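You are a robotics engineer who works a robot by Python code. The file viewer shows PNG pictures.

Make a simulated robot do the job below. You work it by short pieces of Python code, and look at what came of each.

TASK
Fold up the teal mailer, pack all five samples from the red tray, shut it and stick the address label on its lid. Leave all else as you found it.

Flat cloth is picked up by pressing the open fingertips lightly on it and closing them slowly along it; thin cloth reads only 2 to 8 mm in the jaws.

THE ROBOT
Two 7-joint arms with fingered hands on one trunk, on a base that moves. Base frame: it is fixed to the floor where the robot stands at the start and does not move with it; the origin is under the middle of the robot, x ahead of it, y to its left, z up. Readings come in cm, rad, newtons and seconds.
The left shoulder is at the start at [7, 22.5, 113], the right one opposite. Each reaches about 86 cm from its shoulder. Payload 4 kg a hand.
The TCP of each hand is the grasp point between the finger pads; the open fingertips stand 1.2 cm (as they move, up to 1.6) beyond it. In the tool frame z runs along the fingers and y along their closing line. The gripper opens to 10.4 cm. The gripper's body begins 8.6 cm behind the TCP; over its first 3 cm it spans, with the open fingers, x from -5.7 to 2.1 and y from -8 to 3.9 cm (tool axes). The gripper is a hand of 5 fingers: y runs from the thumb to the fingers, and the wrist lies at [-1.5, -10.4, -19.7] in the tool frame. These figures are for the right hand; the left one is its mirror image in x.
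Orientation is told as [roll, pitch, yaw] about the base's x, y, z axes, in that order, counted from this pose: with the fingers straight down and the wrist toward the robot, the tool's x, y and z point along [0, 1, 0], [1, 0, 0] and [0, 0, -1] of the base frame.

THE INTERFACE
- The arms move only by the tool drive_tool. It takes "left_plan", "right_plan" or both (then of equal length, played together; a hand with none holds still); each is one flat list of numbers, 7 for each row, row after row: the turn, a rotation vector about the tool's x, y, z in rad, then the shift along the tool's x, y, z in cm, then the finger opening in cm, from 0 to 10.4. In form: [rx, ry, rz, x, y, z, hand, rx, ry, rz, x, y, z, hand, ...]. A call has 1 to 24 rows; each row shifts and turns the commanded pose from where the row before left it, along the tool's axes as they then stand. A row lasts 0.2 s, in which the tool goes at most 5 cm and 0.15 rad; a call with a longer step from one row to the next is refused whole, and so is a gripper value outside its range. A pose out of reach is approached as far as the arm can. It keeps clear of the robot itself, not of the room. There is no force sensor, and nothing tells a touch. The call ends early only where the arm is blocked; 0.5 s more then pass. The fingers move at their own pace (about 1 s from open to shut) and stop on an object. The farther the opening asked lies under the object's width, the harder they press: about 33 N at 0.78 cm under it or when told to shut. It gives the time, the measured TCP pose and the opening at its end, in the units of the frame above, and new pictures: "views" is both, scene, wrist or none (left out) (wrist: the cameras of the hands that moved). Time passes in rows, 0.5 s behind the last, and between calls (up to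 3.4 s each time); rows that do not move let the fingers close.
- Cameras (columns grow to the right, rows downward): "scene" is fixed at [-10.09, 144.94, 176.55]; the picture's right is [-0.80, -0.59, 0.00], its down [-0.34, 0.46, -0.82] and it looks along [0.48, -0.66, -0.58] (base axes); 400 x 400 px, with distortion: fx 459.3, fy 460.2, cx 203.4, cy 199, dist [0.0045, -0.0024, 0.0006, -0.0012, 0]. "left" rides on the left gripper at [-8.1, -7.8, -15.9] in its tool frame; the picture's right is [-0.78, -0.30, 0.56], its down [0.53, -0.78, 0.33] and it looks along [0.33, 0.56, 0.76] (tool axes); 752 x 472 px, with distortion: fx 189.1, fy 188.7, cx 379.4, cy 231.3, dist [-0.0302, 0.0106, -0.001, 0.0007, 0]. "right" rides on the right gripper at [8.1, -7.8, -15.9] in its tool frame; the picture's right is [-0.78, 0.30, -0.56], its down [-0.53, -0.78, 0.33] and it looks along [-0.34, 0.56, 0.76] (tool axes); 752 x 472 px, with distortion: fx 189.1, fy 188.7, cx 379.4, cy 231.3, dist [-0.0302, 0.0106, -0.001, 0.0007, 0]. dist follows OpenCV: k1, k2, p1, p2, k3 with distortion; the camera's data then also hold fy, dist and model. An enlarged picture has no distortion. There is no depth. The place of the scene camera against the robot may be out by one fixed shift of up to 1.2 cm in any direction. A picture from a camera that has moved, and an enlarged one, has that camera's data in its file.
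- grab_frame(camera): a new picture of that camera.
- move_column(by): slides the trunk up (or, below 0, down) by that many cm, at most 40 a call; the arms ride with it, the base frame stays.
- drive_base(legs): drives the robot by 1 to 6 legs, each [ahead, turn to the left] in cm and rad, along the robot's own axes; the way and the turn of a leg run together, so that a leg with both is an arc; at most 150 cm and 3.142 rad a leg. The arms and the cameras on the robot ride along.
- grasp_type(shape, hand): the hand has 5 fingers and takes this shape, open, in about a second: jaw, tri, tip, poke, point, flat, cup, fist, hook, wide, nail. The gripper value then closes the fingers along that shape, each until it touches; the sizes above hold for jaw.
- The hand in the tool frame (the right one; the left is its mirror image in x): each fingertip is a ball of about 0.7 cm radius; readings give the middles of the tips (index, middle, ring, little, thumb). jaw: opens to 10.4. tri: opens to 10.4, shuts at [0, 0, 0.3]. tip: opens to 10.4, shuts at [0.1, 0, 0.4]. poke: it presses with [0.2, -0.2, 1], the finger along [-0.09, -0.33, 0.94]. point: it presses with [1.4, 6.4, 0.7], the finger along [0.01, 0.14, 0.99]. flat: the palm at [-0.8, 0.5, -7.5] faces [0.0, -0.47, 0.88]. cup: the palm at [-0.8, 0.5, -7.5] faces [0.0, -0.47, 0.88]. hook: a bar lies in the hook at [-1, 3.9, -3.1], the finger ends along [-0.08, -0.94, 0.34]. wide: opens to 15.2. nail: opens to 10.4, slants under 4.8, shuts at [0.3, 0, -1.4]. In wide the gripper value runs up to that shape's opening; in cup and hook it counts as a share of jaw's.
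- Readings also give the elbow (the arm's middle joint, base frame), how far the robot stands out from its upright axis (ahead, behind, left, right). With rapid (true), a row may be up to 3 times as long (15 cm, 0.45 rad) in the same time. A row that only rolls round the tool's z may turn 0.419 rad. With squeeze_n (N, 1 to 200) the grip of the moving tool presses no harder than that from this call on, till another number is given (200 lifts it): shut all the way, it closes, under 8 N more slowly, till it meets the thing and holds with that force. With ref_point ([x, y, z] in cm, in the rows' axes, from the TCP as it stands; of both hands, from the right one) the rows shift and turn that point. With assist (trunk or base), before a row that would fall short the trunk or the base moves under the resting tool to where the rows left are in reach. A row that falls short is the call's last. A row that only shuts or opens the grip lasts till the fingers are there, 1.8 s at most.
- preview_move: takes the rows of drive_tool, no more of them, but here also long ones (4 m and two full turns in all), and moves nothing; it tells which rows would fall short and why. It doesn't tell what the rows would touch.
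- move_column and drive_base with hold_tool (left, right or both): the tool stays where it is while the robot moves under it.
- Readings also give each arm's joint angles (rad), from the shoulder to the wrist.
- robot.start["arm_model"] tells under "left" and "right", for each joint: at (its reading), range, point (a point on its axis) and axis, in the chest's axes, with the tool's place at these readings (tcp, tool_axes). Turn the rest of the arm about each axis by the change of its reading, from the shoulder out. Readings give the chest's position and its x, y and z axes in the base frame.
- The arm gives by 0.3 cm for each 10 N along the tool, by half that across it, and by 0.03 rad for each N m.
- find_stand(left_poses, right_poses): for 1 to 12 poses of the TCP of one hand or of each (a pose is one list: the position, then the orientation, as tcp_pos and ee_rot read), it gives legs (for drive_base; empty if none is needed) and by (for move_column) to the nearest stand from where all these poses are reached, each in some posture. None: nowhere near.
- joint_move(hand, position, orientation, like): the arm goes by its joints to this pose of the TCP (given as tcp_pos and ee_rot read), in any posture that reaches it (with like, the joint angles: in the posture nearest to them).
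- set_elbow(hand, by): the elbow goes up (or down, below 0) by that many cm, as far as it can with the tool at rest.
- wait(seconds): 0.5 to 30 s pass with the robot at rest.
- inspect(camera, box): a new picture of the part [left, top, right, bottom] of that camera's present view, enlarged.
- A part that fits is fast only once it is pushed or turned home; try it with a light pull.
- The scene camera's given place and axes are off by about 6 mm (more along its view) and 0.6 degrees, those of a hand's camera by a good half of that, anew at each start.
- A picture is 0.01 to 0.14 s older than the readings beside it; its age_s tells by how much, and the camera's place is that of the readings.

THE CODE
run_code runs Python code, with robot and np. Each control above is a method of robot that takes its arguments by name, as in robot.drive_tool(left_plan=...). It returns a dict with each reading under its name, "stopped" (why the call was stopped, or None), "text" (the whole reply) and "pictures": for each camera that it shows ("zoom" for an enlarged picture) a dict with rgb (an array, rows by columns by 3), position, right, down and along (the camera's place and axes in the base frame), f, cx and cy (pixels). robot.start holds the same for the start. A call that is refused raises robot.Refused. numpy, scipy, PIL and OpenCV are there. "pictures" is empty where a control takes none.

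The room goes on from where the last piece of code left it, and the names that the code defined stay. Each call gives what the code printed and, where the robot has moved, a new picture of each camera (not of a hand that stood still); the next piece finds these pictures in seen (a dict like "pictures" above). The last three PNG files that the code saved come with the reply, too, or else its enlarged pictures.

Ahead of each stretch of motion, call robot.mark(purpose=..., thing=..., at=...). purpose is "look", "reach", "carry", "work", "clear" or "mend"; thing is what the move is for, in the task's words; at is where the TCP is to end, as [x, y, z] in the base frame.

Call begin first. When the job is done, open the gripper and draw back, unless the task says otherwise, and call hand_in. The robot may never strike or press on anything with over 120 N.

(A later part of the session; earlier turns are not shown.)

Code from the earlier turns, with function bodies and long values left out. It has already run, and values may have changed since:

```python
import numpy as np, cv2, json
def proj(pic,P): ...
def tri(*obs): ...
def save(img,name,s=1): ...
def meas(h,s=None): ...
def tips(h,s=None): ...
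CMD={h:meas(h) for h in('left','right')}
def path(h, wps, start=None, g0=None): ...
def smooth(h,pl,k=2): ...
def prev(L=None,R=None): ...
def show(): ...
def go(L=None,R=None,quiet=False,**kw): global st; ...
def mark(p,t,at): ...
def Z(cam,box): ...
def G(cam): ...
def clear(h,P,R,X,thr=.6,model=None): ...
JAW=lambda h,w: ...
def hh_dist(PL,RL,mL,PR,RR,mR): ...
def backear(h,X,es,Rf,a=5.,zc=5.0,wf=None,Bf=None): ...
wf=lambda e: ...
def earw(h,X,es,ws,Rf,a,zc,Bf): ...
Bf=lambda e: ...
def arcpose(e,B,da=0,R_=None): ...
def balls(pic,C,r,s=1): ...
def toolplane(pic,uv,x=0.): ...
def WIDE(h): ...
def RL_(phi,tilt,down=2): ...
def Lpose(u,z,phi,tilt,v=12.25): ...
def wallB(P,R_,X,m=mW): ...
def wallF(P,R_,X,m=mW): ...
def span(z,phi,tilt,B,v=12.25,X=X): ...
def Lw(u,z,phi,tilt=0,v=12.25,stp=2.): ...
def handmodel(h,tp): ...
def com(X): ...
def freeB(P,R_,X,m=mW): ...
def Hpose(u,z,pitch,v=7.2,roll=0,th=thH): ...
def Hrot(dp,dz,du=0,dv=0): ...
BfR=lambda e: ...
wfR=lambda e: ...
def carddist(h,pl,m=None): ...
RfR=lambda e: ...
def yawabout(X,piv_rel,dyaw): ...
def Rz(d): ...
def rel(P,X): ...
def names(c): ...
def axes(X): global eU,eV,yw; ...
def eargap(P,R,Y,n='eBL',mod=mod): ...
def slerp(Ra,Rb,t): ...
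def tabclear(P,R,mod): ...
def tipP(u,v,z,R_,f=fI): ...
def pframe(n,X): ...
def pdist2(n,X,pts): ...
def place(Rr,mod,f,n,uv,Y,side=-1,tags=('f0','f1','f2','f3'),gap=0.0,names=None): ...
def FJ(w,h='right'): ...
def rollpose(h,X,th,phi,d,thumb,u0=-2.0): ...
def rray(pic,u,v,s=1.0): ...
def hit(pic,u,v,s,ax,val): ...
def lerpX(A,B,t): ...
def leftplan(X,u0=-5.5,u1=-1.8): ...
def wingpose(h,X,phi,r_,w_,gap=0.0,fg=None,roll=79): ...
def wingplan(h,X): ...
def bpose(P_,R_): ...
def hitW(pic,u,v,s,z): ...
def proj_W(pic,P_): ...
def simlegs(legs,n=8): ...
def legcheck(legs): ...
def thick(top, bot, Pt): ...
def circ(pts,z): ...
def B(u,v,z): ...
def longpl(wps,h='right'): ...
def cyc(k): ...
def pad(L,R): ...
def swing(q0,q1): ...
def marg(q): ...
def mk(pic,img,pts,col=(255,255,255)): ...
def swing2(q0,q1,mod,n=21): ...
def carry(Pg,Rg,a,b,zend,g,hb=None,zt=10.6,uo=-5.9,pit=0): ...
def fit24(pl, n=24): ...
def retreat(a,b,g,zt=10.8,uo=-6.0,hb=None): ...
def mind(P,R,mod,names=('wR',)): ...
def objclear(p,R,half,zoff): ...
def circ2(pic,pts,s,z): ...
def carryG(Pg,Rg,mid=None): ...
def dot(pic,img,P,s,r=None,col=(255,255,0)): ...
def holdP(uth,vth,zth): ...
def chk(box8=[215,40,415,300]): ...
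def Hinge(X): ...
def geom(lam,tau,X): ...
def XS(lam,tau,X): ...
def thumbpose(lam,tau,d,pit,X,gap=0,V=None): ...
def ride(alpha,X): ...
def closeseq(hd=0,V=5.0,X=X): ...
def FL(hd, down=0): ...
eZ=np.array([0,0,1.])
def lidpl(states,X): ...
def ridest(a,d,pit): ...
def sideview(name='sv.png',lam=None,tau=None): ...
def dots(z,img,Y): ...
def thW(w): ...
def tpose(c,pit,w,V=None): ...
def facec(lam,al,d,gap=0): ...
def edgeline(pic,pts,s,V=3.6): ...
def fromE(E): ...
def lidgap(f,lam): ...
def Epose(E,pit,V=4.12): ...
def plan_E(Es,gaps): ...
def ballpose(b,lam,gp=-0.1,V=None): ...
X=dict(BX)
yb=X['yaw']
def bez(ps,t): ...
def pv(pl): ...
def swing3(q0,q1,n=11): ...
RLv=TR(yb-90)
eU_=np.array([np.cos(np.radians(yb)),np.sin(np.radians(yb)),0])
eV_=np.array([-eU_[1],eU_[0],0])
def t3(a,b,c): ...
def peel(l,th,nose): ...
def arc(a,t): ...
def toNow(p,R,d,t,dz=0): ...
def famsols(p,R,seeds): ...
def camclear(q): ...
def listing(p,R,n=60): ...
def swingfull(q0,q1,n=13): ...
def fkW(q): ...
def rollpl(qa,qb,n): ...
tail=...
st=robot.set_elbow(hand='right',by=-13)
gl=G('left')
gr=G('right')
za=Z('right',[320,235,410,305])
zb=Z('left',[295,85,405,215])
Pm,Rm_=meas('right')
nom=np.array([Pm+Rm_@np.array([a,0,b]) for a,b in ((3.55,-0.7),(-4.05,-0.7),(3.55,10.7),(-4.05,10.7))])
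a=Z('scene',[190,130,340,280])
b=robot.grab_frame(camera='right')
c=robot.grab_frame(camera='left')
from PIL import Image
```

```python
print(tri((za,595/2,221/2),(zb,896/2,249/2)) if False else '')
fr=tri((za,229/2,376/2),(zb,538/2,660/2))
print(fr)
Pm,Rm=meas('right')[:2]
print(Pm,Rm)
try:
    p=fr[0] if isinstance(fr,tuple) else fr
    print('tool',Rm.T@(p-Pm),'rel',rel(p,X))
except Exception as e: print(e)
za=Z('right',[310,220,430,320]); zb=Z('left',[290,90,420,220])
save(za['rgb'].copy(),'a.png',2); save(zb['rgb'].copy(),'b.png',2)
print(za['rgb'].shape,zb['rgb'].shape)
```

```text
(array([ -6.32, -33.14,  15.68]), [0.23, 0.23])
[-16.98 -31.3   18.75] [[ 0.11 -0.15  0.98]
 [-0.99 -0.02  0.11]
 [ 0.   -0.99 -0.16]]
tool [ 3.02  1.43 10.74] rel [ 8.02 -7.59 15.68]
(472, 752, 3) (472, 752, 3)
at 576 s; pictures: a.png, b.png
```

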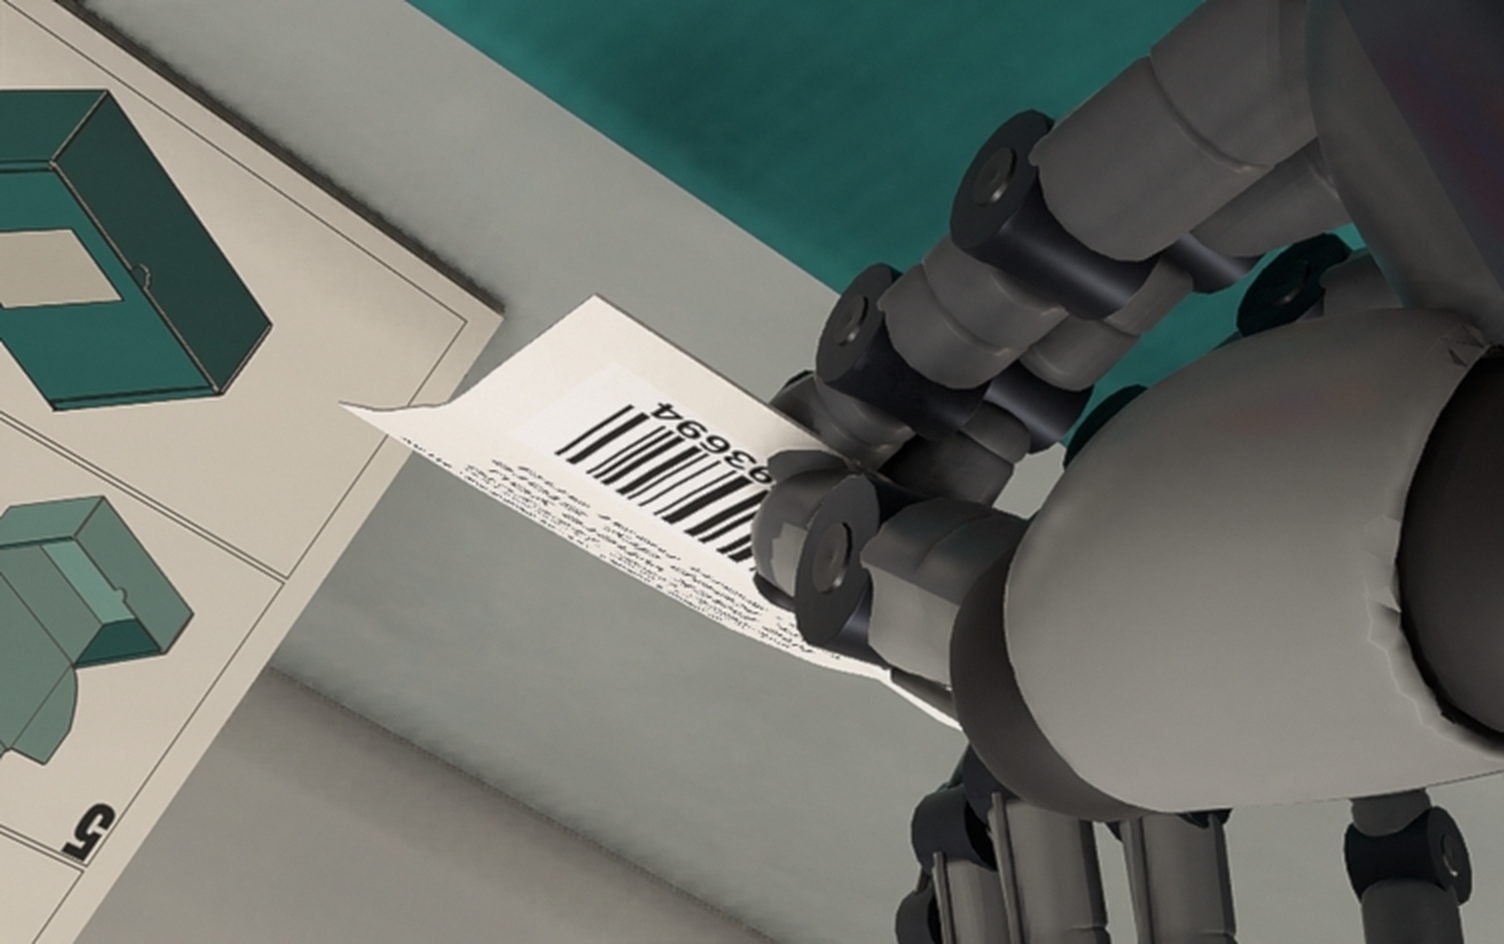

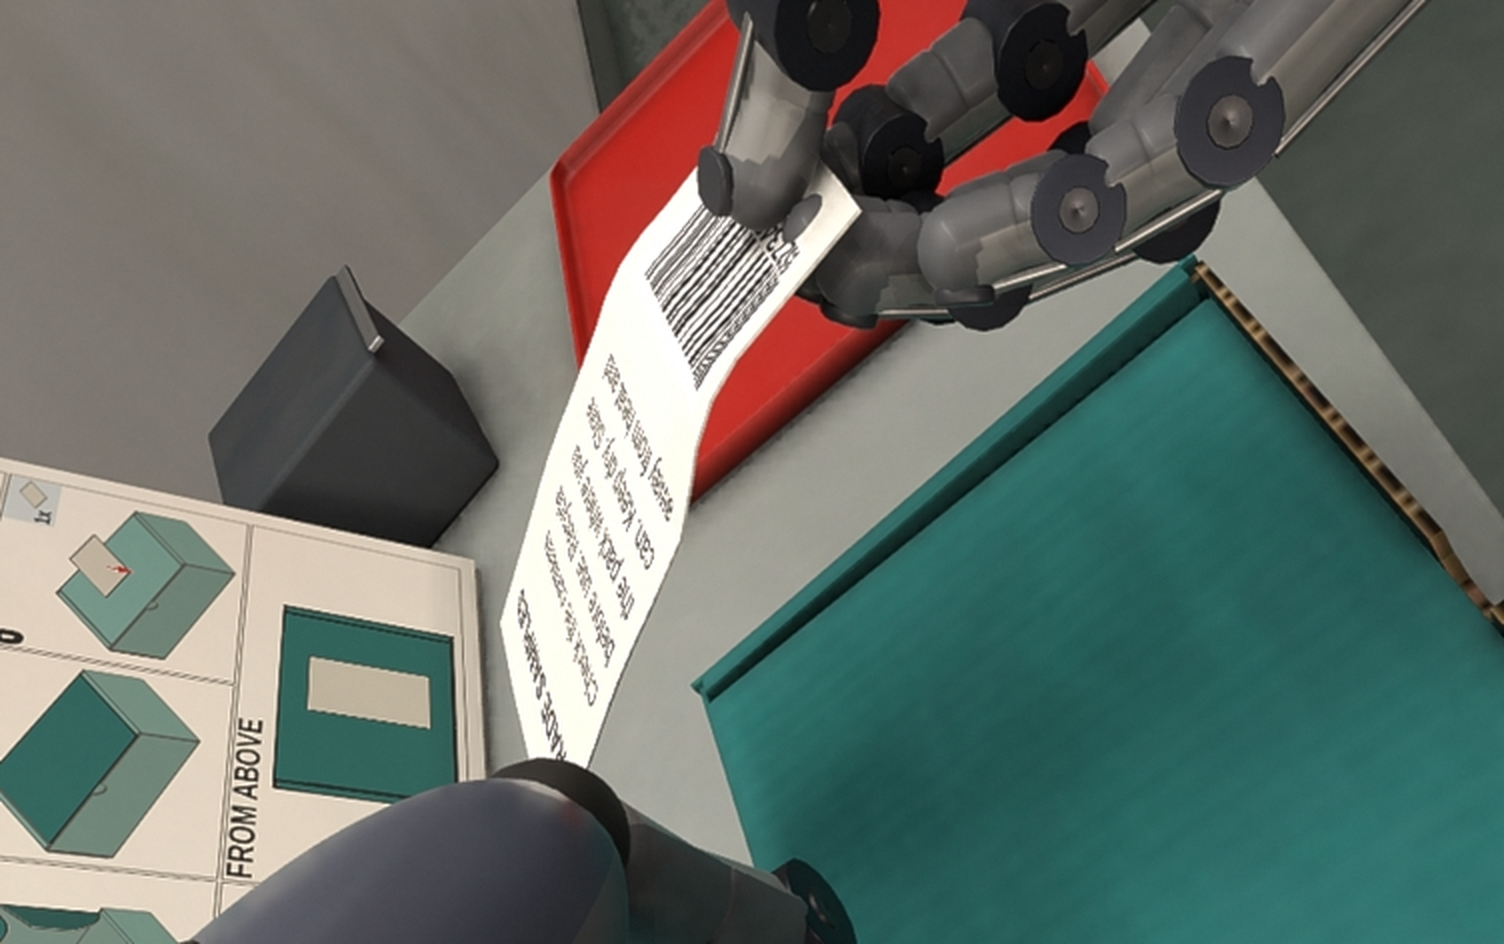

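```python
Pm,Rm=meas('right')[:2]
def ray(pic,u,v,s):
    p0=hitW(pic,u,v,s,0.0); p1=hitW(pic,u,v,s,5.0); return p0,p1
def tool_hit(pic,u,v,s,ax,val):
    p0,p1=ray(pic,u,v,s); a=Rm.T@(p0-Pm); b=Rm.T@(p1-Pm); t=(val-a[ax])/(b[ax]-a[ax]); return a+t*(b-a)
fr=tri((za,339/2,402/2),(zb,500/2,624/2)); print(fr, Rm.T@(fr[0]-Pm))
for y in (-0.4,0,0.3): print('near right',tool_hit(za,596,295,2,1,y))
for z in (-1.0,-0.7,-0.4): print('near left',tool_hit(zb,861,209,2,2,z))
for x in (-4.6,-4.3): print('left edge',tool_hit(zb,587,765,2,0,x),tool_hit(zb,686,535,2,0,x),tool_hit(zb,712,392,2,0,x))
for x in (3.0,3.3): print('right edge',tool_hit(zb,500,624,2,0,x),tool_hit(zb,580,375,2,0,x),tool_hit(zb,622,265,2,0,x))
print(X)
for th in (14,18,22):
    for w in (0,2,3):
        m=JAW('right',w)
        R_=FL(yb-2,th)
        try:
            pts=np.array([np.r_[R_@np.array(q[0]),q[1]] for q in m])
            i=np.argmin(pts[:,2]-pts[:,3]); print(th,w,'lowest',(pts[i,2]-pts[i,3]).round(2),pts[i].round(1))
        except Exception as e:
            print(e, type(m), m[:2] if hasattr(m,'__getitem__') else ''); break
```

```text
Traceback (most recent call last):
  File "code308", line 6, in <module>
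    fr=tri((za,339/2,402/2),(zb,500/2,624/2)); print(fr, Rm.T@(fr[0]-Pm))
  File "code4", line 26, in tri
    o,d=ray(pic,u,v);M=np.eye(3)-np.outer(d,d);A+=M;b+=M@o;rs.append((o,M))
        ~~~^^^^^^^^^
TypeError: ray() missing 1 required positional argument: 's'
at 576 s; pictures: none, as the robot has not moved
```

```python
import dis
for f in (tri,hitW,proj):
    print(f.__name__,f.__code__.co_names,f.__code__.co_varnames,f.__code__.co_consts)
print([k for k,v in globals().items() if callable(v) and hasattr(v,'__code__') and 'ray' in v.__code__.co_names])
print(za.keys())
dis.dis(hitW)
```

```text
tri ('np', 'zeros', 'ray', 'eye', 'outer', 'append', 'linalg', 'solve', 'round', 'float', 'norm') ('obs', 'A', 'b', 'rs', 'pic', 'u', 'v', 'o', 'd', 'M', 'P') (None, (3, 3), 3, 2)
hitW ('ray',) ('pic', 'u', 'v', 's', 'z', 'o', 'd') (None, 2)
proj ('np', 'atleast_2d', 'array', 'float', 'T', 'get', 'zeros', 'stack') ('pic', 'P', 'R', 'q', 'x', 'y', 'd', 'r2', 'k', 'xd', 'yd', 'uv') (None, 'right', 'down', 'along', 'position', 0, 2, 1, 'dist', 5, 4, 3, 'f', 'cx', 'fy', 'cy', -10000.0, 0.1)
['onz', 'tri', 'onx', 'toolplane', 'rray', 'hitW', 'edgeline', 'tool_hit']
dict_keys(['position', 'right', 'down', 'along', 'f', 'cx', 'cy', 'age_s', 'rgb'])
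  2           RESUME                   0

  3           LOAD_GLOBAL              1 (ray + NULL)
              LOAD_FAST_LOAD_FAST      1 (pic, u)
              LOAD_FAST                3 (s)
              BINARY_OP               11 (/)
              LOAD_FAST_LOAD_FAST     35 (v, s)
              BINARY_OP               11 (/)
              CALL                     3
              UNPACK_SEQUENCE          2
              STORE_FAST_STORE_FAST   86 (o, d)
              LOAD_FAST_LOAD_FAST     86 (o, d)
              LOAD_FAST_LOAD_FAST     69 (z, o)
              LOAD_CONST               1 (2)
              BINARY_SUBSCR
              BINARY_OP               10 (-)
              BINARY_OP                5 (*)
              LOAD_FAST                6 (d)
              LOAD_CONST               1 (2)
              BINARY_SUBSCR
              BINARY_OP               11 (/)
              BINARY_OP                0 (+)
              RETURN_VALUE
at 576 s; pictures: none, as the robot has not moved
```

```python
import cv2
def ray(pic,u,v):
    K=np.array([[pic['f'],0,pic['cx']],[0,pic.get('fy',pic['f']),pic['cy']],[0,0,1.]])
    d=np.array(pic.get('dist',np.zeros(5)),float)
    x,y=cv2.undistortPoints(np.array([[[u,v]]],float),K,d)[0,0]
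    dd=np.array(pic['right'])*x+np.array(pic['down'])*y+np.array(pic['along'])
    return np.array(pic['position'],float),dd/np.linalg.norm(dd)
Pm,Rm=meas('right')[:2]
print(za['position'],Pm+Rm@[8.1,-7.8,-15.9])
print(proj(za,hitW(za,339,402,2,15.0))*2)
def tool_hit(pic,u,v,s,ax,val):
    o,d=ray(pic,u/s,v/s); a=Rm.T@(o-Pm); b=Rm.T@d; return a+b*(val-a[ax])/b[ax]
fr=tri((za,339/2,402/2),(zb,500/2,624/2)); print(fr, Rm.T@(fr[0]-Pm))
for y in (-0.4,0,0.3): print('near right',tool_hit(za,596,295,2,1,y))
for z in (-1.0,-0.7,-0.4): print('near left',tool_hit(zb,861,209,2,2,z))
for x in (-4.6,-4.3): print('left edge',tool_hit(zb,587,765,2,0,x),tool_hit(zb,686,535,2,0,x),tool_hit(zb,712,392,2,0,x))
for x in (3.0,3.3): print('right edge',tool_hit(zb,500,624,2,0,x),tool_hit(zb,580,375,2,0,x),tool_hit(zb,622,265,2,0,x))
print(X)
m=JAW('right',0); print(type(m),len(m),m[0] if len(m) else '')
```

```text
[-30.26 -41.61  29.13] [-30.47 -40.96  28.94]
[[338.99 402.07]]
(array([ -6.29, -33.15,  15.68]), [0.21, 0.21]) [ 3.04  1.42 10.76]
near right [ 3.64 -0.4  -0.29]
near right [3.37 0.   0.52]
near right [3.17 0.3  1.14]
near left [-5.47 -1.69 -1.  ]
near left [-2.34 -0.14 -0.7 ]
near left [ 0.79  1.42 -0.4 ]
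left edge [-4.6   0.72  8.37] [-4.6  -0.41  4.02] [-4.6  -1.4   2.09]
left edge [-4.3   0.9   8.55] [-4.3  -0.25  4.13] [-4.3  -1.25  2.17]
right edge [ 3.    1.61 10.69] [3.   0.08 5.28] [ 3.   -0.4   3.21]
right edge [ 3.3   1.75 10.84] [3.3  0.2  5.37] [ 3.3  -0.28  3.27]
{'F': 89.9826551765901, 'B': 89.96483670767185, 'lid': 91.22733557505357, 'tuck': 88, 'eFL': 90, 'eBL': 90, 'oL': 92.00102214312267, 'sL': 90, 'iL': 86, 'wL': 90, 'eFR': 90, 'eBR': 90, 'oR': 91.0, 'sR': 90, 'iR': 86, 'wR': 90, 'u': -14.917875477294373, 'v': -26.21439650874528, 'yaw': 4.578845105384148, 'dz': 0, 'tp': 0, 'tr': 0}
<class 'tuple'> 3 [[  0.9    2.6   -7.7 ]
 [  0.86   2.64  -6.55]
 [  0.83   2.68  -5.4 ]
 [  0.79   2.72  -4.25]
 [  0.75   2.76  -3.11]
 [  0.72   2.41  -2.33]
 [  0.69   2.06  -1.56]
 [  0.67   1.71  -0.78]
 [  0.65   1.31  -0.34]
 [  0.63   0.9    0.1 ]
 [  0.61   0.49   0.54]
 [ -1.1    2.7   -7.6 ]
 [ -1.1    2.95  -6.39]
 [ -1.1    3.2   -5.18]
 [ -1.1    3.45  -3.96]
 [ -1.1    3.7   -2.75]
 [ -1.1    3.22  -1.97]
 [ -1.1    2.73  -1.2 ]
 [ -1.1    2.25  -0.42]
 [ -1.1    1.66  -0.11]
 [ -1.1    1.07   0.2 ]
 [ -1.1    0.47   0.51]
 [ -3.     2.4   -7.8 ]
 [ -2.97   2.63  -6.65]
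 [ -2.93   2.86  -5.5 ]
 [ -2.9    3.09  -4.34]
 [ -2.86   3.32  -3.19]
 [ -2.84   2.91  -2.43]
 [ -2.81   2.51  -1.66]
 [ -2.79   2.11  -0.89]
 [ -2.77   1.6   -0.54]
 [ -2.76   1.1   -0.19]
 [ -2.74   0.59   0.17]
 [ -4.7    1.6   -8.1 ]
 [ -4.64   1.84  -7.13]
 [ -4.58   2.09  -6.16]
 [ -4.52   2.33  -5.2 ]
 [ -4.46   2.57  -4.23]
 [ -4.41   2.31  -3.56]
 [ -4.37   2.05  -2.9 ]
 [ -4.33   1.78  -2.23]
 [ -4.3    1.36  -1.83]
 [ -4.27   0.94  -1.43]
 [ -4.24   0.52  -1.03]
 [  0.7   -3.2   -9.5 ]
 [  0.62  -2.93  -8.43]
 [  0.55  -2.67  -7.36]
 [  0.47  -2.4   -6.28]
 [  0.39  -2.13  -5.21]
 [  0.33  -1.93  -4.41]
 [  0.28  -1.73  -3.6 ]
 [  0.22  -1.53  -2.8 ]
 [  0.16  -1.33  -1.99]
 [  0.1   -1.12  -1.16]
 [  0.04  -0.92  -0.34]
 [ -0.02  -0.71   0.49]
 [  0.9    1.4   -8.4 ]
 [  0.67  -0.5   -9.47]
 [  0.43  -2.4  -10.53]
 [  0.2   -4.3  -11.6 ]
 [ -1.1    1.5   -8.3 ]
 [ -1.07  -0.43  -9.4 ]
 [ -1.03  -2.37 -10.5 ]
 [ -1.    -4.3  -11.6 ]
 [ -3.     1.2   -8.5 ]
 [ -2.67  -0.63  -9.53]
 [ -2.33  -2.47 -10.57]
 [ -2.    -4.3  -11.6 ]
 [ -4.7    0.4   -8.8 ]
 [ -4.2   -1.17  -9.73]
 [ -3.7   -2.73 -10.67]
 [ -3.2   -4.3  -11.6 ]
 [ -1.5   -6.3  -14.3 ]
 [ -1.5   -8.35 -17.  ]
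 [ -1.5  -10.4  -19.7 ]
 [  8.6   -8.7  -17.1 ]
 [  6.73  -8.47 -17.07]
 [  4.87  -8.23 -17.03]
 [  3.    -8.   -17.  ]]
at 576 s; pictures: none, as the robot has not moved
```

```python
FE=np.array([-0.76,1.45,10.76])
Rpl=FL(yb-3.3,18)
Ptouch=B(5.6,-1.7,7.8)-Rpl@FE
print('touch',Ptouch,rel(Ptouch,X))
pl=path('right',[(Ptouch+0.8*eZ,Rpl,0,1.5)])
pl=smooth('right',pl,1)
r=prev(R=pl); print(r['text'][:900])
print(hh_dist(CMD['left'][0],CMD['left'][1],JAW('left',3.5),Ptouch,Rpl,JAW('right',0)))
Ptack=B(3.6,-1.7,8.8)
for dz in (0,3,5): print(hh_dist(Ptack+dz*eZ,RLv,JAW('left',3.5),Ptouch-0.7*eZ,Rpl,JAW('right',0)))
print(clear('right',Ptouch-0.8*eZ,Rpl,X,1.5,JAW('right',0)))
print(len(pl))
```

```text
touch [-18.97 -28.44  12.5 ] [-4.21 -1.9  12.5 ]
n 5 k 1 every row is in reach
right fingertips at the last pose, as now bent (base frame): [[40.4, 39.9, 98.9], [40.0, 41.4, 98.9], [39.5, 43.0, 99.2], [38.0, 44.3, 99.4], [40.5, 40.5, 99.9]]
every row is in reach
right fingertips at the last pose, as now bent (base frame): [[40.4, 39.9, 98.9], [40.0, 41.4, 98.9], [39.5, 43.0, 99.2], [38.0, 44.3, 99.4], [40.5, 40.5, 99.9]]
f0-f2 7.9
f0-th 5.6
f0-th 5.5
f0-th 5.5
F:f1^0.5 lid:f1v0.7 tuck:f1v0.7
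5
at 576 s; pictures: scene
```

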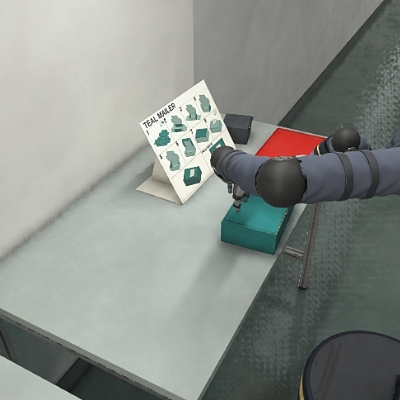

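```python
mark('carry','address label',Ptouch+0.8*eZ)
r=go(R=pl)
show()
za=Z('right',[300,190,450,320]); zb=Z('left',[290,120,450,300])
Pm,Rm=meas('right')[:2]
ia=za['rgb'].copy(); ib=zb['rgb'].copy()
from PIL import Image
def ov(pic,pts,name,s=2):
    im=cv2.resize(pic['rgb'],None,fx=s,fy=s,interpolation=cv2.INTER_CUBIC)
    for p,c in pts:
        uv=proj(pic,p)[0]*s
        cv2.circle(im,(int(uv[0]),int(uv[1])),5,c,2)
    Image.fromarray(im).save(name)
tg=[(B(u,v,7.65+0.018*u),(255,255,0)) for u in (-5.7,5.7) for v in (-5.5,2.1)]+[(B(u,v,7.65+0.018*u),(255,0,0)) for u in (-7.7,8.2) for v in (-11.4,11.4)]
ov(za,tg,'a.png'); ov(zb,tg,'b.png')
```

```text
left tcp [-11.64 -16.37  13.41] err [ 0.05  0.05 -0.09] [-0. -0. -0.] w 3.45 elbow [-32.  14.  45.] q [ 1.64  0.74 -2.01  1.61 -0.95  0.72  2.14]
right tcp [-19.08 -28.59  13.3 ] err [-0.11 -0.15 -0.  ] [-0. -0.  0.] w 0.0 elbow [-47. -51.  13.] q [ 0.27  0.02 -0.96  2.08 -0.28 -1.84 -2.31]
left tcp [-11.64 -16.37  13.41] err [ 0.05  0.05 -0.09] [-0. -0. -0.] w 3.45 elbow [-32.  14.  45.] q [ 1.64  0.74 -2.01  1.61 -0.95  0.72  2.14]
right tcp [-19.08 -28.59  13.3 ] err [-0.11 -0.15 -0.  ] [-0. -0.  0.] w 0.0 elbow [-47. -51.  13.] q [ 0.27  0.02 -0.96  2.08 -0.28 -1.84 -2.31]
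at 578 s; pictures: scene, right, a.png, b.png
```

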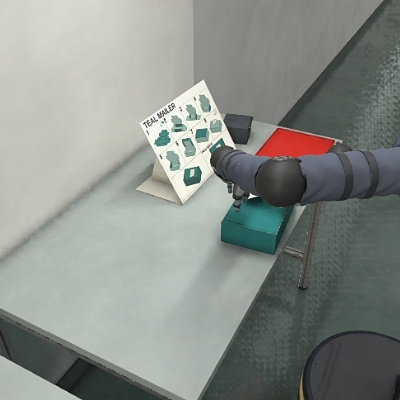

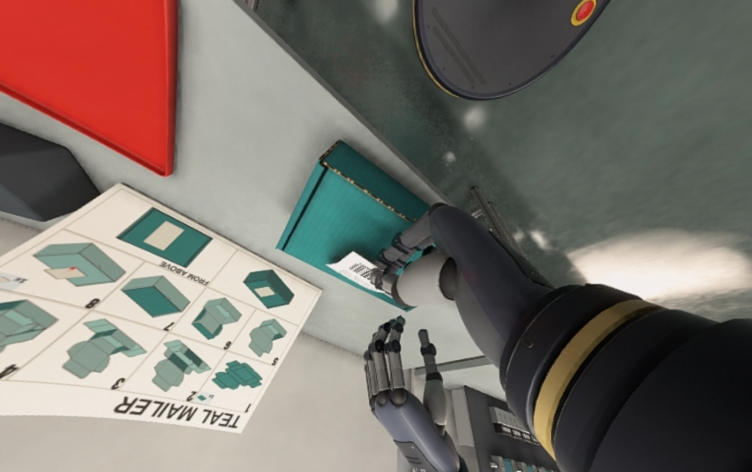

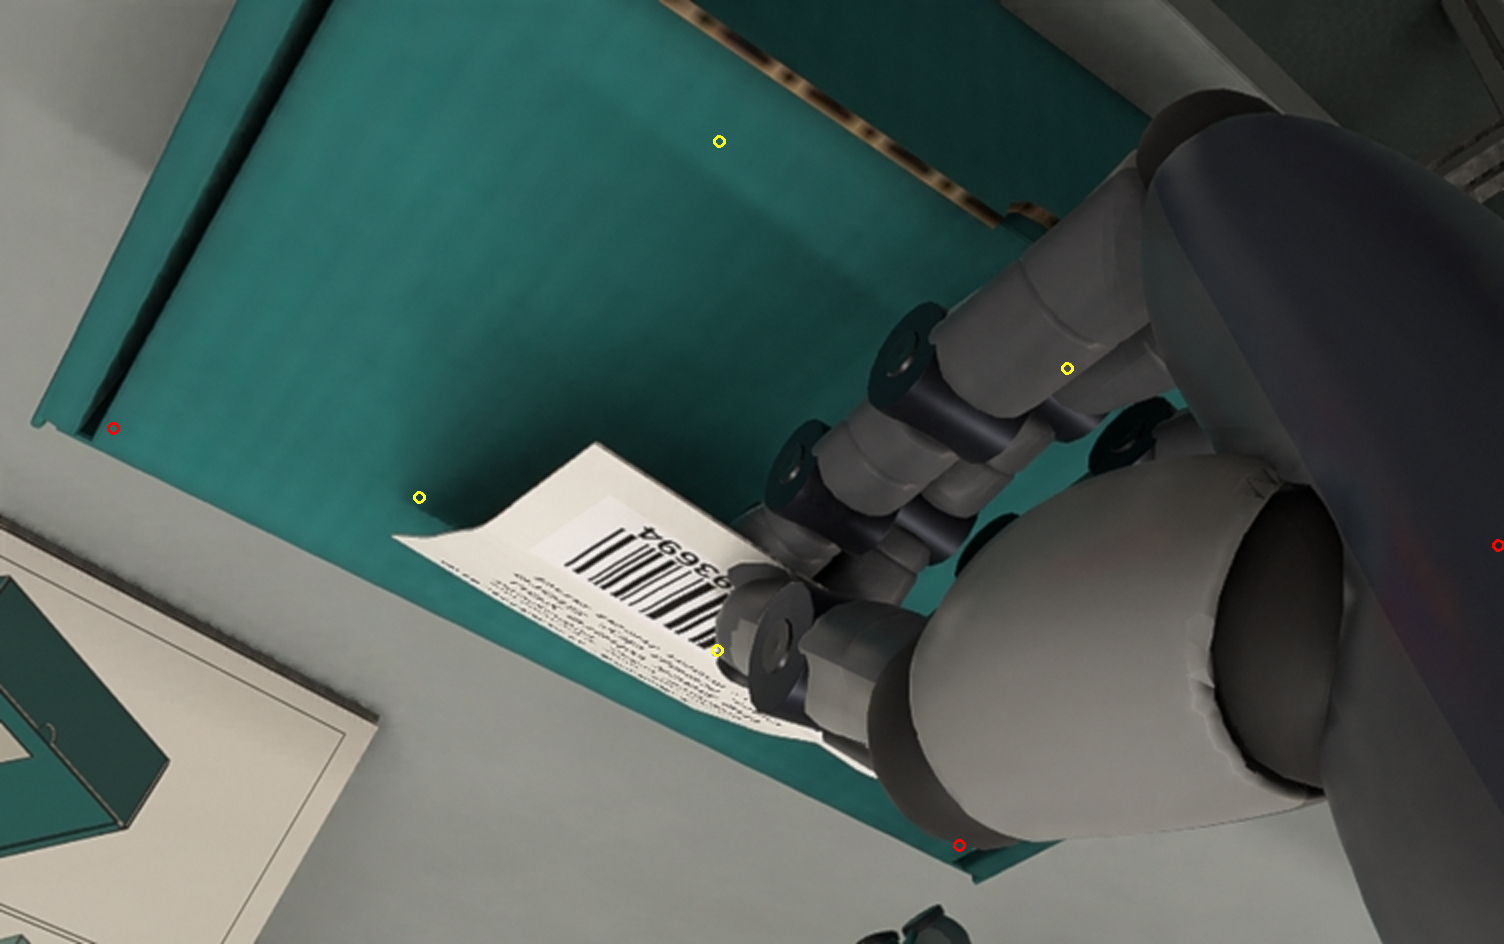

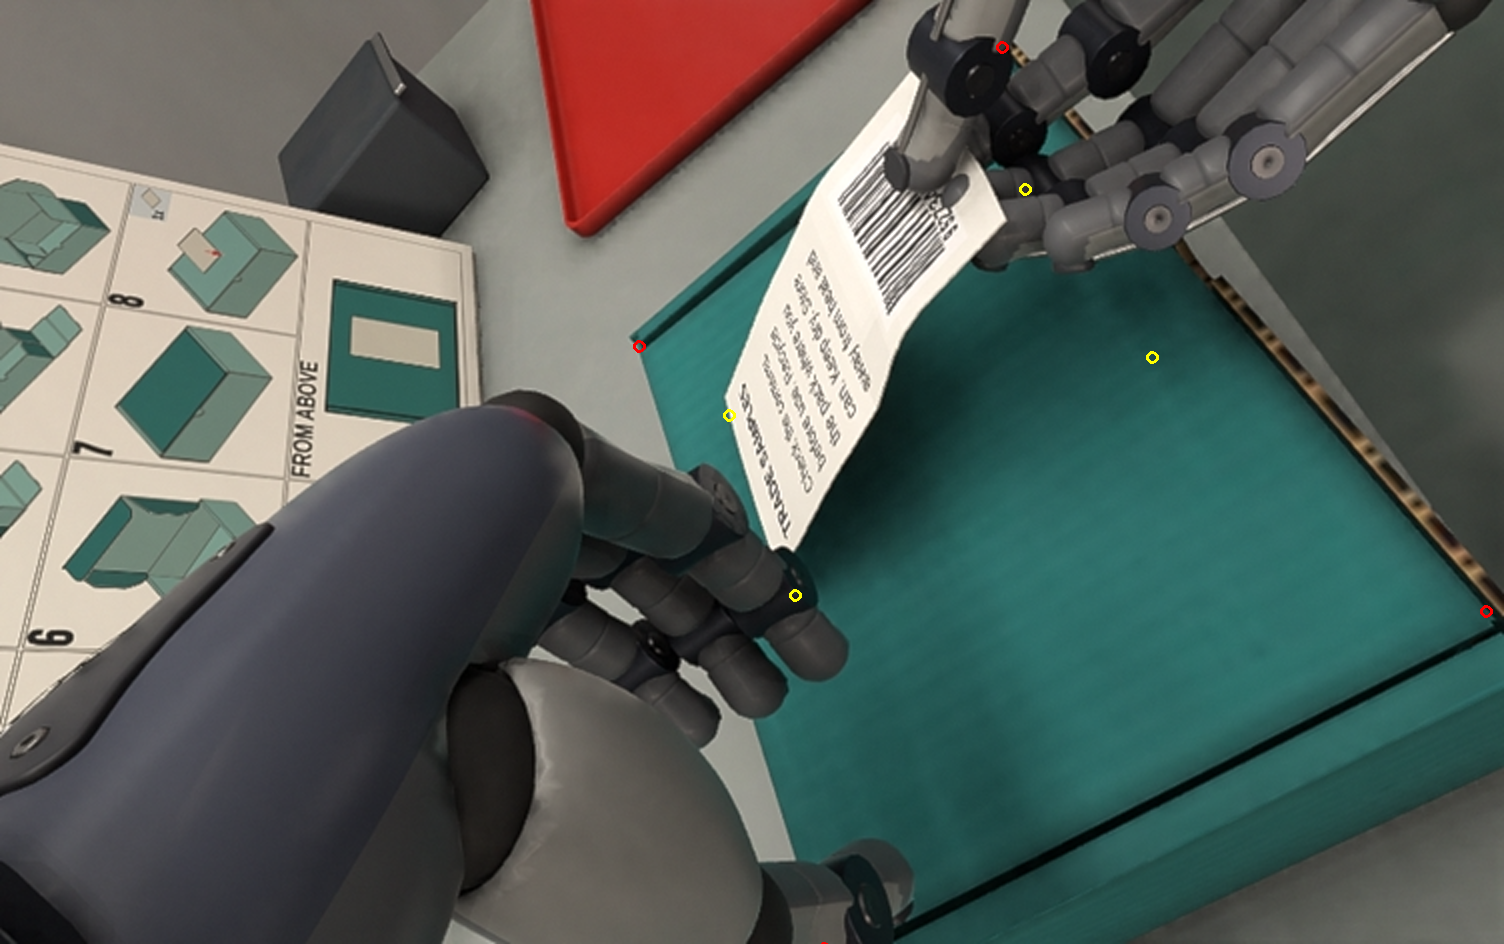

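```python
fr=tri((za,393/2,537/2),(zb,725/2,398/2)); print(fr, rel(fr[0],X))
bk=tri((za,36/2,424/2),(zb,631/2,338/2)); print('back right corner',bk,rel(bk[0],X))
for uv in ((725,398),(768,548)):
    print(rel(hitW(zb,*uv,2,fr[0][2]),X))
Plow=Ptouch-0.6*eZ-0.15*eU_
plR=path('right',[(Ptouch+0.3*eZ,Rpl,0,1,1),(Plow,Rpl,0,1,3),(Plow,Rpl,0,1,5)])
Ptack=B(3.4,-1.7,8.75)
plL=path('left',[(B(3.8,4.5,13.2),RLv,3.5,3,2),(B(3.5,0.0,11.8),RLv,3.5,3,2),(B(3.4,-1.6,10.4),RLv,3.5,3,2),(B(3.4,-1.7,9.5),RLv,3.5,3,1),(Ptack,RLv,3.5,3,2)])
print(len(plL),len(plR))
r=prev(L=plL,R=plR)
```

```text
(array([ -9.02, -31.33,   8.74]), [0.31, 0.31]) [ 5.47 -5.57  8.74]
back right corner (array([ -5.2 , -38.09,   7.77]), [0.31, 0.31]) [  8.74 -12.61   7.77]
[ 5.19 -5.21  8.74]
[5.55 0.88 8.74]
9 9
n 9 k 1 every row is in reach
left fingertips at the last pose, as now bent (base frame): [[47.4, 39.8, 94.3], [49.1, 40.1, 94.3], [50.6, 40.5, 94.7], [52.1, 40.6, 95.9], [46.8, 44.7, 94.4]]
right fingertips at the last pose, as now bent (base frame): [[40.2, 39.9, 97.5], [39.9, 41.4, 97.5], [39.3, 43.0, 97.8], [37.9, 44.2, 98.0], [40.4, 40.4, 98.5]]
at 578 s; pictures: scene
```

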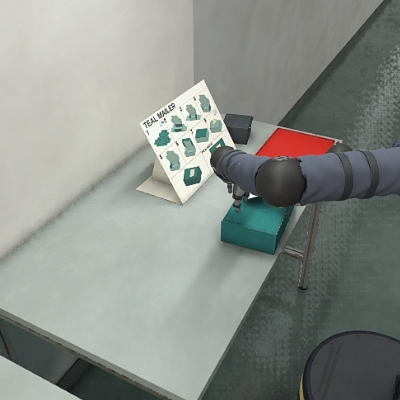

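```python
Plow=Ptouch-0.65*eZ+0.1*eU_
plR=path('right',[(Ptouch+0.3*eZ,Rpl,0,1,1),(Plow,Rpl,0,1,3),(Plow,Rpl,0,1,5)])
Ptack=B(3.7,-1.7,8.72)
plL=path('left',[(B(3.9,4.5,13.2),RLv,3.5,3,2),(B(3.7,0.0,11.8),RLv,3.5,3,2),(B(3.7,-1.6,10.4),RLv,3.5,3,2),(B(3.7,-1.7,9.5),RLv,3.5,3,1),(Ptack,RLv,3.5,3,2)])
r=prev(L=plL,R=plR)
assert 'every row' in r['text']
mark('work','address label',Ptack)
r=go(L=plL,R=plR)
za=Z('right',[300,190,450,320]); zb=Z('left',[320,150,480,330])
ov(za,tg,'a.png'); ov(zb,tg,'b.png')
print([rel(p,X).round(1) for p in tips('left')])
```

```text
n 9 k 1 every row is in reach
left fingertips at the last pose, as now bent (base frame): [[47.7, 39.9, 94.2], [49.4, 40.2, 94.2], [50.9, 40.5, 94.6], [52.4, 40.7, 95.8], [47.1, 44.8, 94.3]]
right fingertips at the last pose, as now bent (base frame): [[40.5, 39.9, 97.4], [40.1, 41.4, 97.5], [39.6, 43.0, 97.7], [38.1, 44.3, 97.9], [40.6, 40.5, 98.4]]
left tcp [-11.09 -27.67   8.97] err [ 0.   -0.06  0.25] [-0. -0. -0.] w 3.53 elbow [-26.   5.  43.] q [ 1.56  0.43 -2.05  1.48 -1.01  0.56  2.31]
right tcp [-18.85 -28.42  11.9 ] err [0.02 0.01 0.05] [-0. -0.  0.] w 0.0 elbow [-48. -51.  13.] q [ 0.24  0.02 -0.95  2.05 -0.29 -1.79 -2.3 ]
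[array([ 3.1, -4.1,  8.6]), array([ 4.8, -4.3,  8.6]), array([ 6.4, -4.2,  9. ]), array([ 7.9, -4.5, 10.2]), array([3.6, 0.7, 8.6])]
at 580 s; pictures: scene, right, left, a.png, b.png
```

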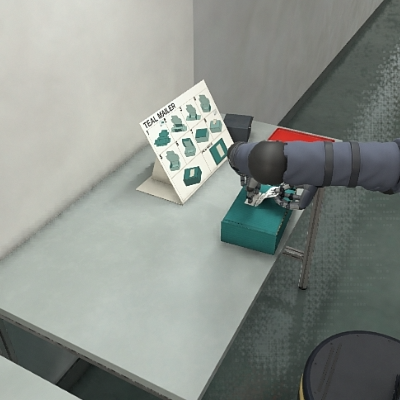

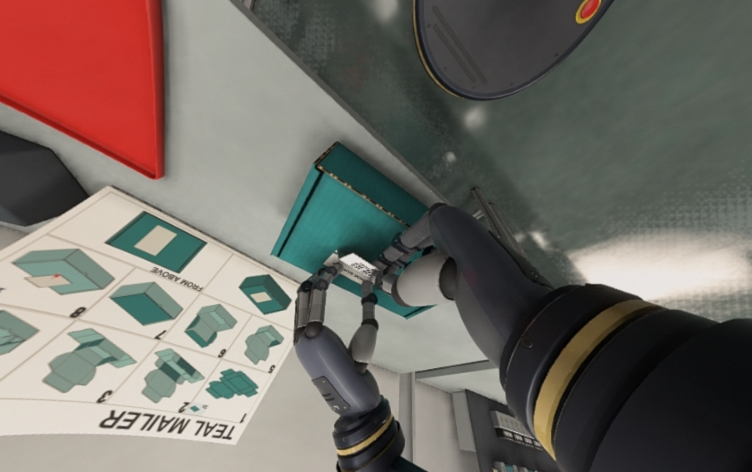

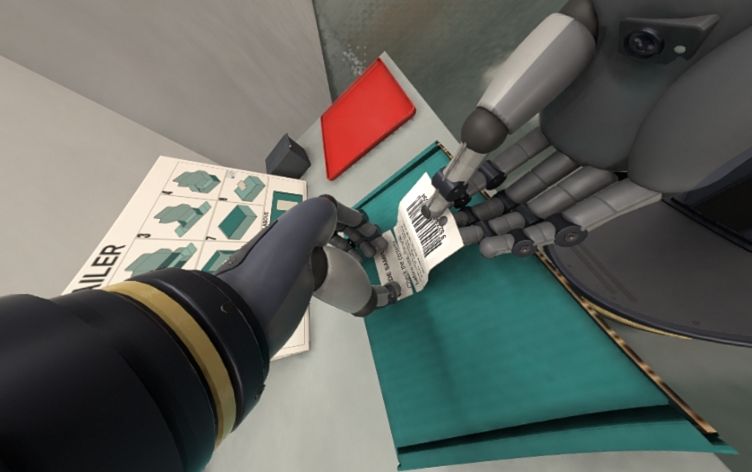

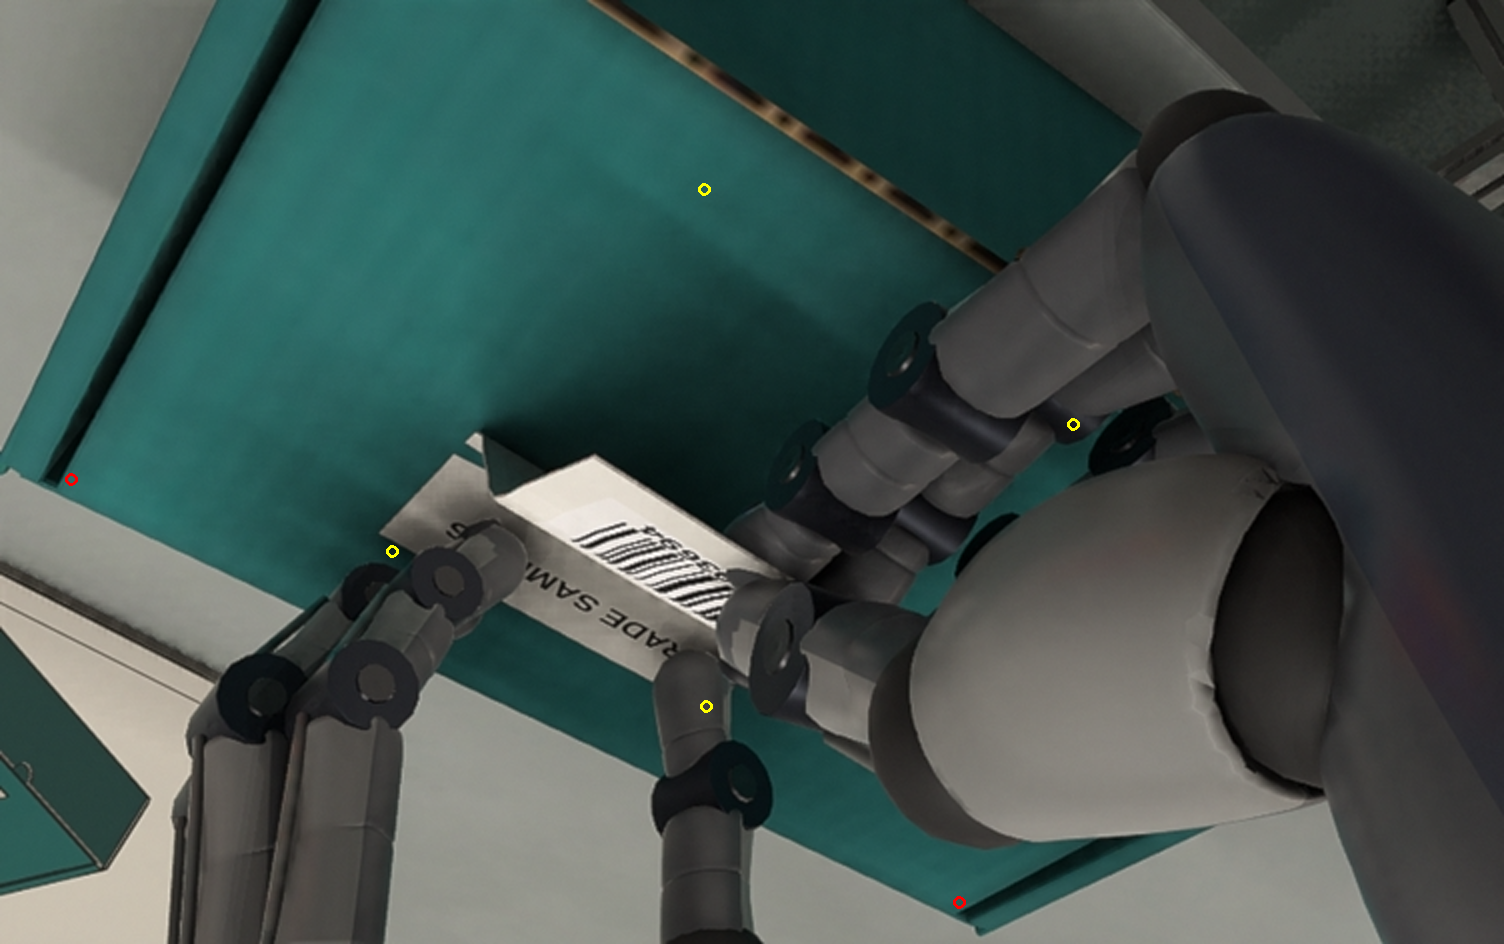

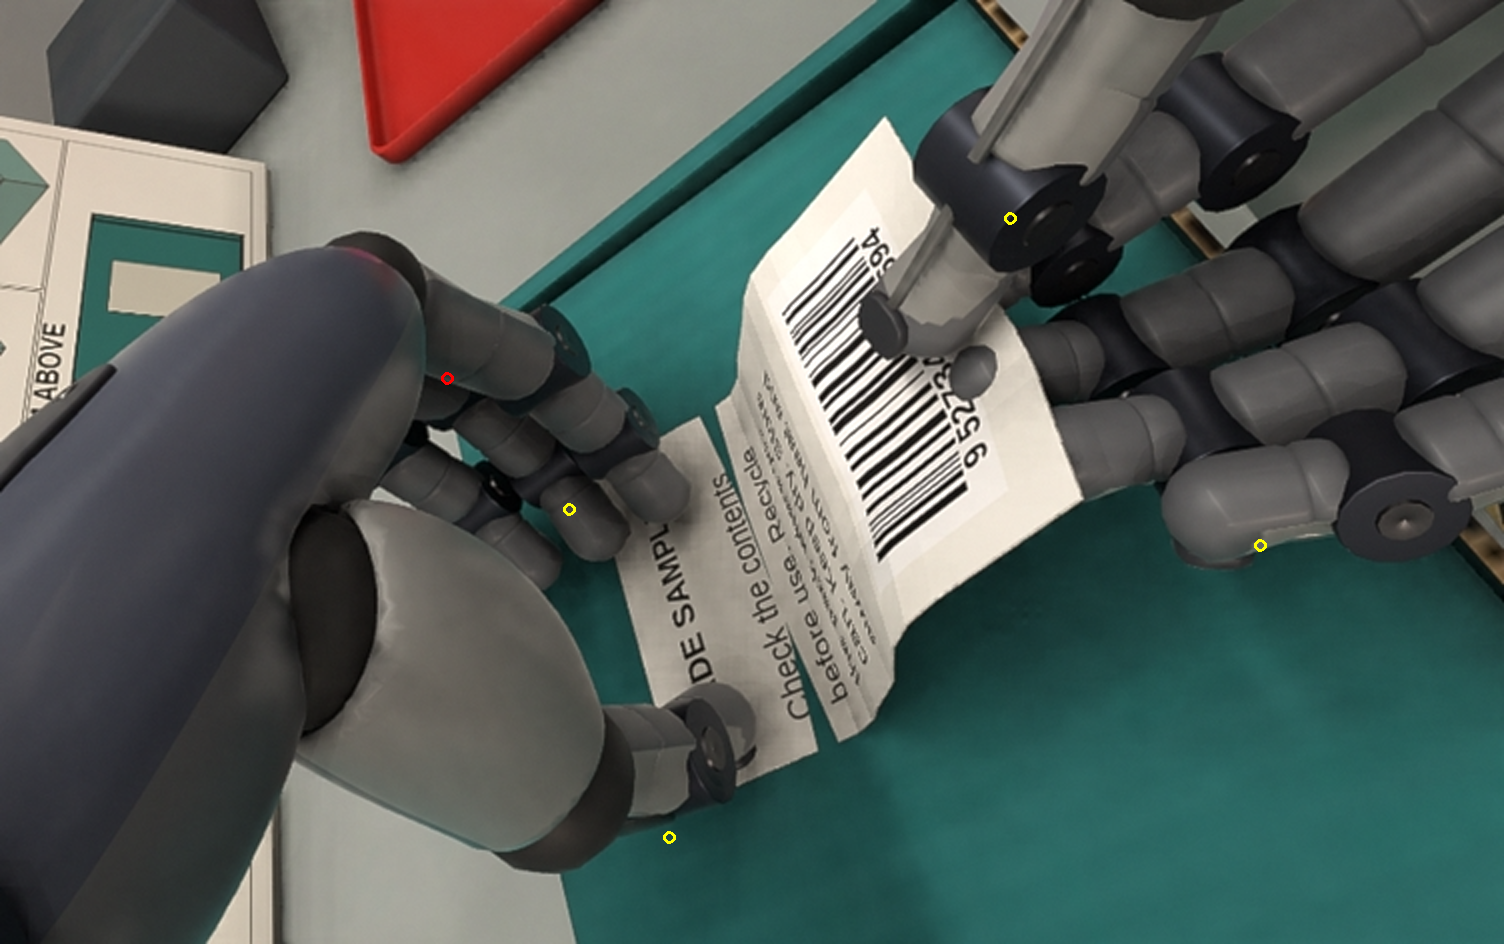

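```python
def hitV(pic,u,v,s,V):
    o,d=ray(pic,u/s,v/s); a=rel(o,X); b=rel(o+d,X)-a; return a+b*(V-a[1])/b[1]
print('near right',[ (rel(t[0],X),t[1]) for t in [tri((za,597/2,455/2),(zb,885/2,118/2))]])
print('crease right',[ (rel(t[0],X),t[1]) for t in [tri((za,454/2,455/2),(zb,699/2,417/2))]])
print('kink right',[ (rel(t[0],X),t[1]) for t in [tri((za,497/2,497/2),(zb,750/2,275/2))]])
print('far right',rel(hitW(za,380,533,2,7.85),X))
print('crease left',rel(hitW(zb,817,751,2,7.8),X),'crease right',rel(hitW(zb,699,417,2,7.8),X),'far edge',rel(hitW(zb,614,560,2,7.85),X),rel(hitW(zb,652,700,2,7.85),X))
for V in (1.7,2.0):
    pts=np.array([hitV(zb,u,v,2,V) for u,v in [(737,785),(817,751),(838,742),(874,720),(893,688),(895,650),(903,632),(945,592),(1083,497)]])
    print(pts.round(2)); print(np.linalg.norm(np.diff(pts,axis=0),axis=1).cumsum())
```

```text
near right [(array([-4.66, -5.45, 12.27]), [0.16, 0.16])]
crease right [(array([ 1.99, -5.76,  7.77]), [0.18, 0.18])]
kink right [(array([-1.21, -5.62, 10.83]), [0.13, 0.13])]
far right [ 5.22 -5.96  7.85]
crease left [2.22 1.92 7.8 ] crease right [ 1.83 -5.57  7.8 ] far edge [ 4.95 -3.64  7.85] [ 5.11 -0.42  7.85]
[[ 4.17  1.7   7.37]
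 [ 2.56  1.7   6.95]
 [ 2.14  1.7   6.85]
 [ 1.24  1.7   7.08]
 [ 0.29  1.7   8.36]
 [-0.51  1.7  10.14]
 [-0.89  1.7  10.72]
 [-1.84  1.7  11.38]
 [-4.07  1.7  12.05]]
[ 1.67  2.1   3.03  4.62  6.57  7.26  8.42 10.75]
[[ 3.6   2.    8.52]
 [ 2.09  2.    8.13]
 [ 1.7   2.    8.03]
 [ 0.86  2.    8.26]
 [-0.02  2.    9.45]
 [-0.77  2.   11.11]
 [-1.12  2.   11.65]
 [-2.01  2.   12.27]
 [-4.09  2.   12.89]]
[ 1.56  1.96  2.83  4.31  6.14  6.78  7.87 10.03]
at 580 s; pictures: none, as the robot has not moved
```

```python
Pout=Plow+1.2*eZ-8*eU_-1.0*eV_
plR=path('right',[(Plow+0.6*eZ-0.2*eU_,Rpl,2.4,1,2),(Plow+0.7*eZ-3*eU_,Rpl,2.6,1,3),(Pout,Rpl,2.6,1,3)])
for p,w in ((Plow+0.6*eZ,2.4),(Plow+0.7*eZ-3*eU_,2.6),(Plow+1.0*eZ-5.5*eU_,2.6)):
    print(clear('right',p,Rpl,X,1.5,JAW('right',w)))
r=prev(R=plR)
assert 'every row' in r['text']
mark('clear','address label',Pout)
r=go(R=plR)
za=Z('right',[280,170,450,320]); zb=Z('left',[340,150,530,330])
ov(za,tg,'a.png'); ov(zb,tg,'b.png')
```

```text
F:f1v0.5 lid:f1v0.8 tuck:f1v0.8
F:f1v1.0 lid:f1v1.3 tuck:f1v1.3

n 11 k 1 every row is in reach
right fingertips at the last pose, as now bent (base frame): [[32.9, 37.1, 98.6], [32.6, 38.7, 98.5], [32.0, 40.2, 99.0], [30.6, 41.4, 99.1], [33.0, 37.6, 99.6]]
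left tcp [-11.11 -27.68   8.94] err [-0.02 -0.07  0.22] [ 0. -0. -0.] w 3.38 elbow [-26.   5.  43.] q [ 1.56  0.43 -2.05  1.48 -1.01  0.56  2.31]
right tcp [-26.88 -29.97  13.03] err [-0.12  0.1  -0.02] [-0. -0.  0.] w 2.57 elbow [-52. -53.  11.] q [ 0.12  0.08 -1.1   2.26 -0.42 -1.92 -2.26]
at 583 s; pictures: scene, right, a.png, b.png
```

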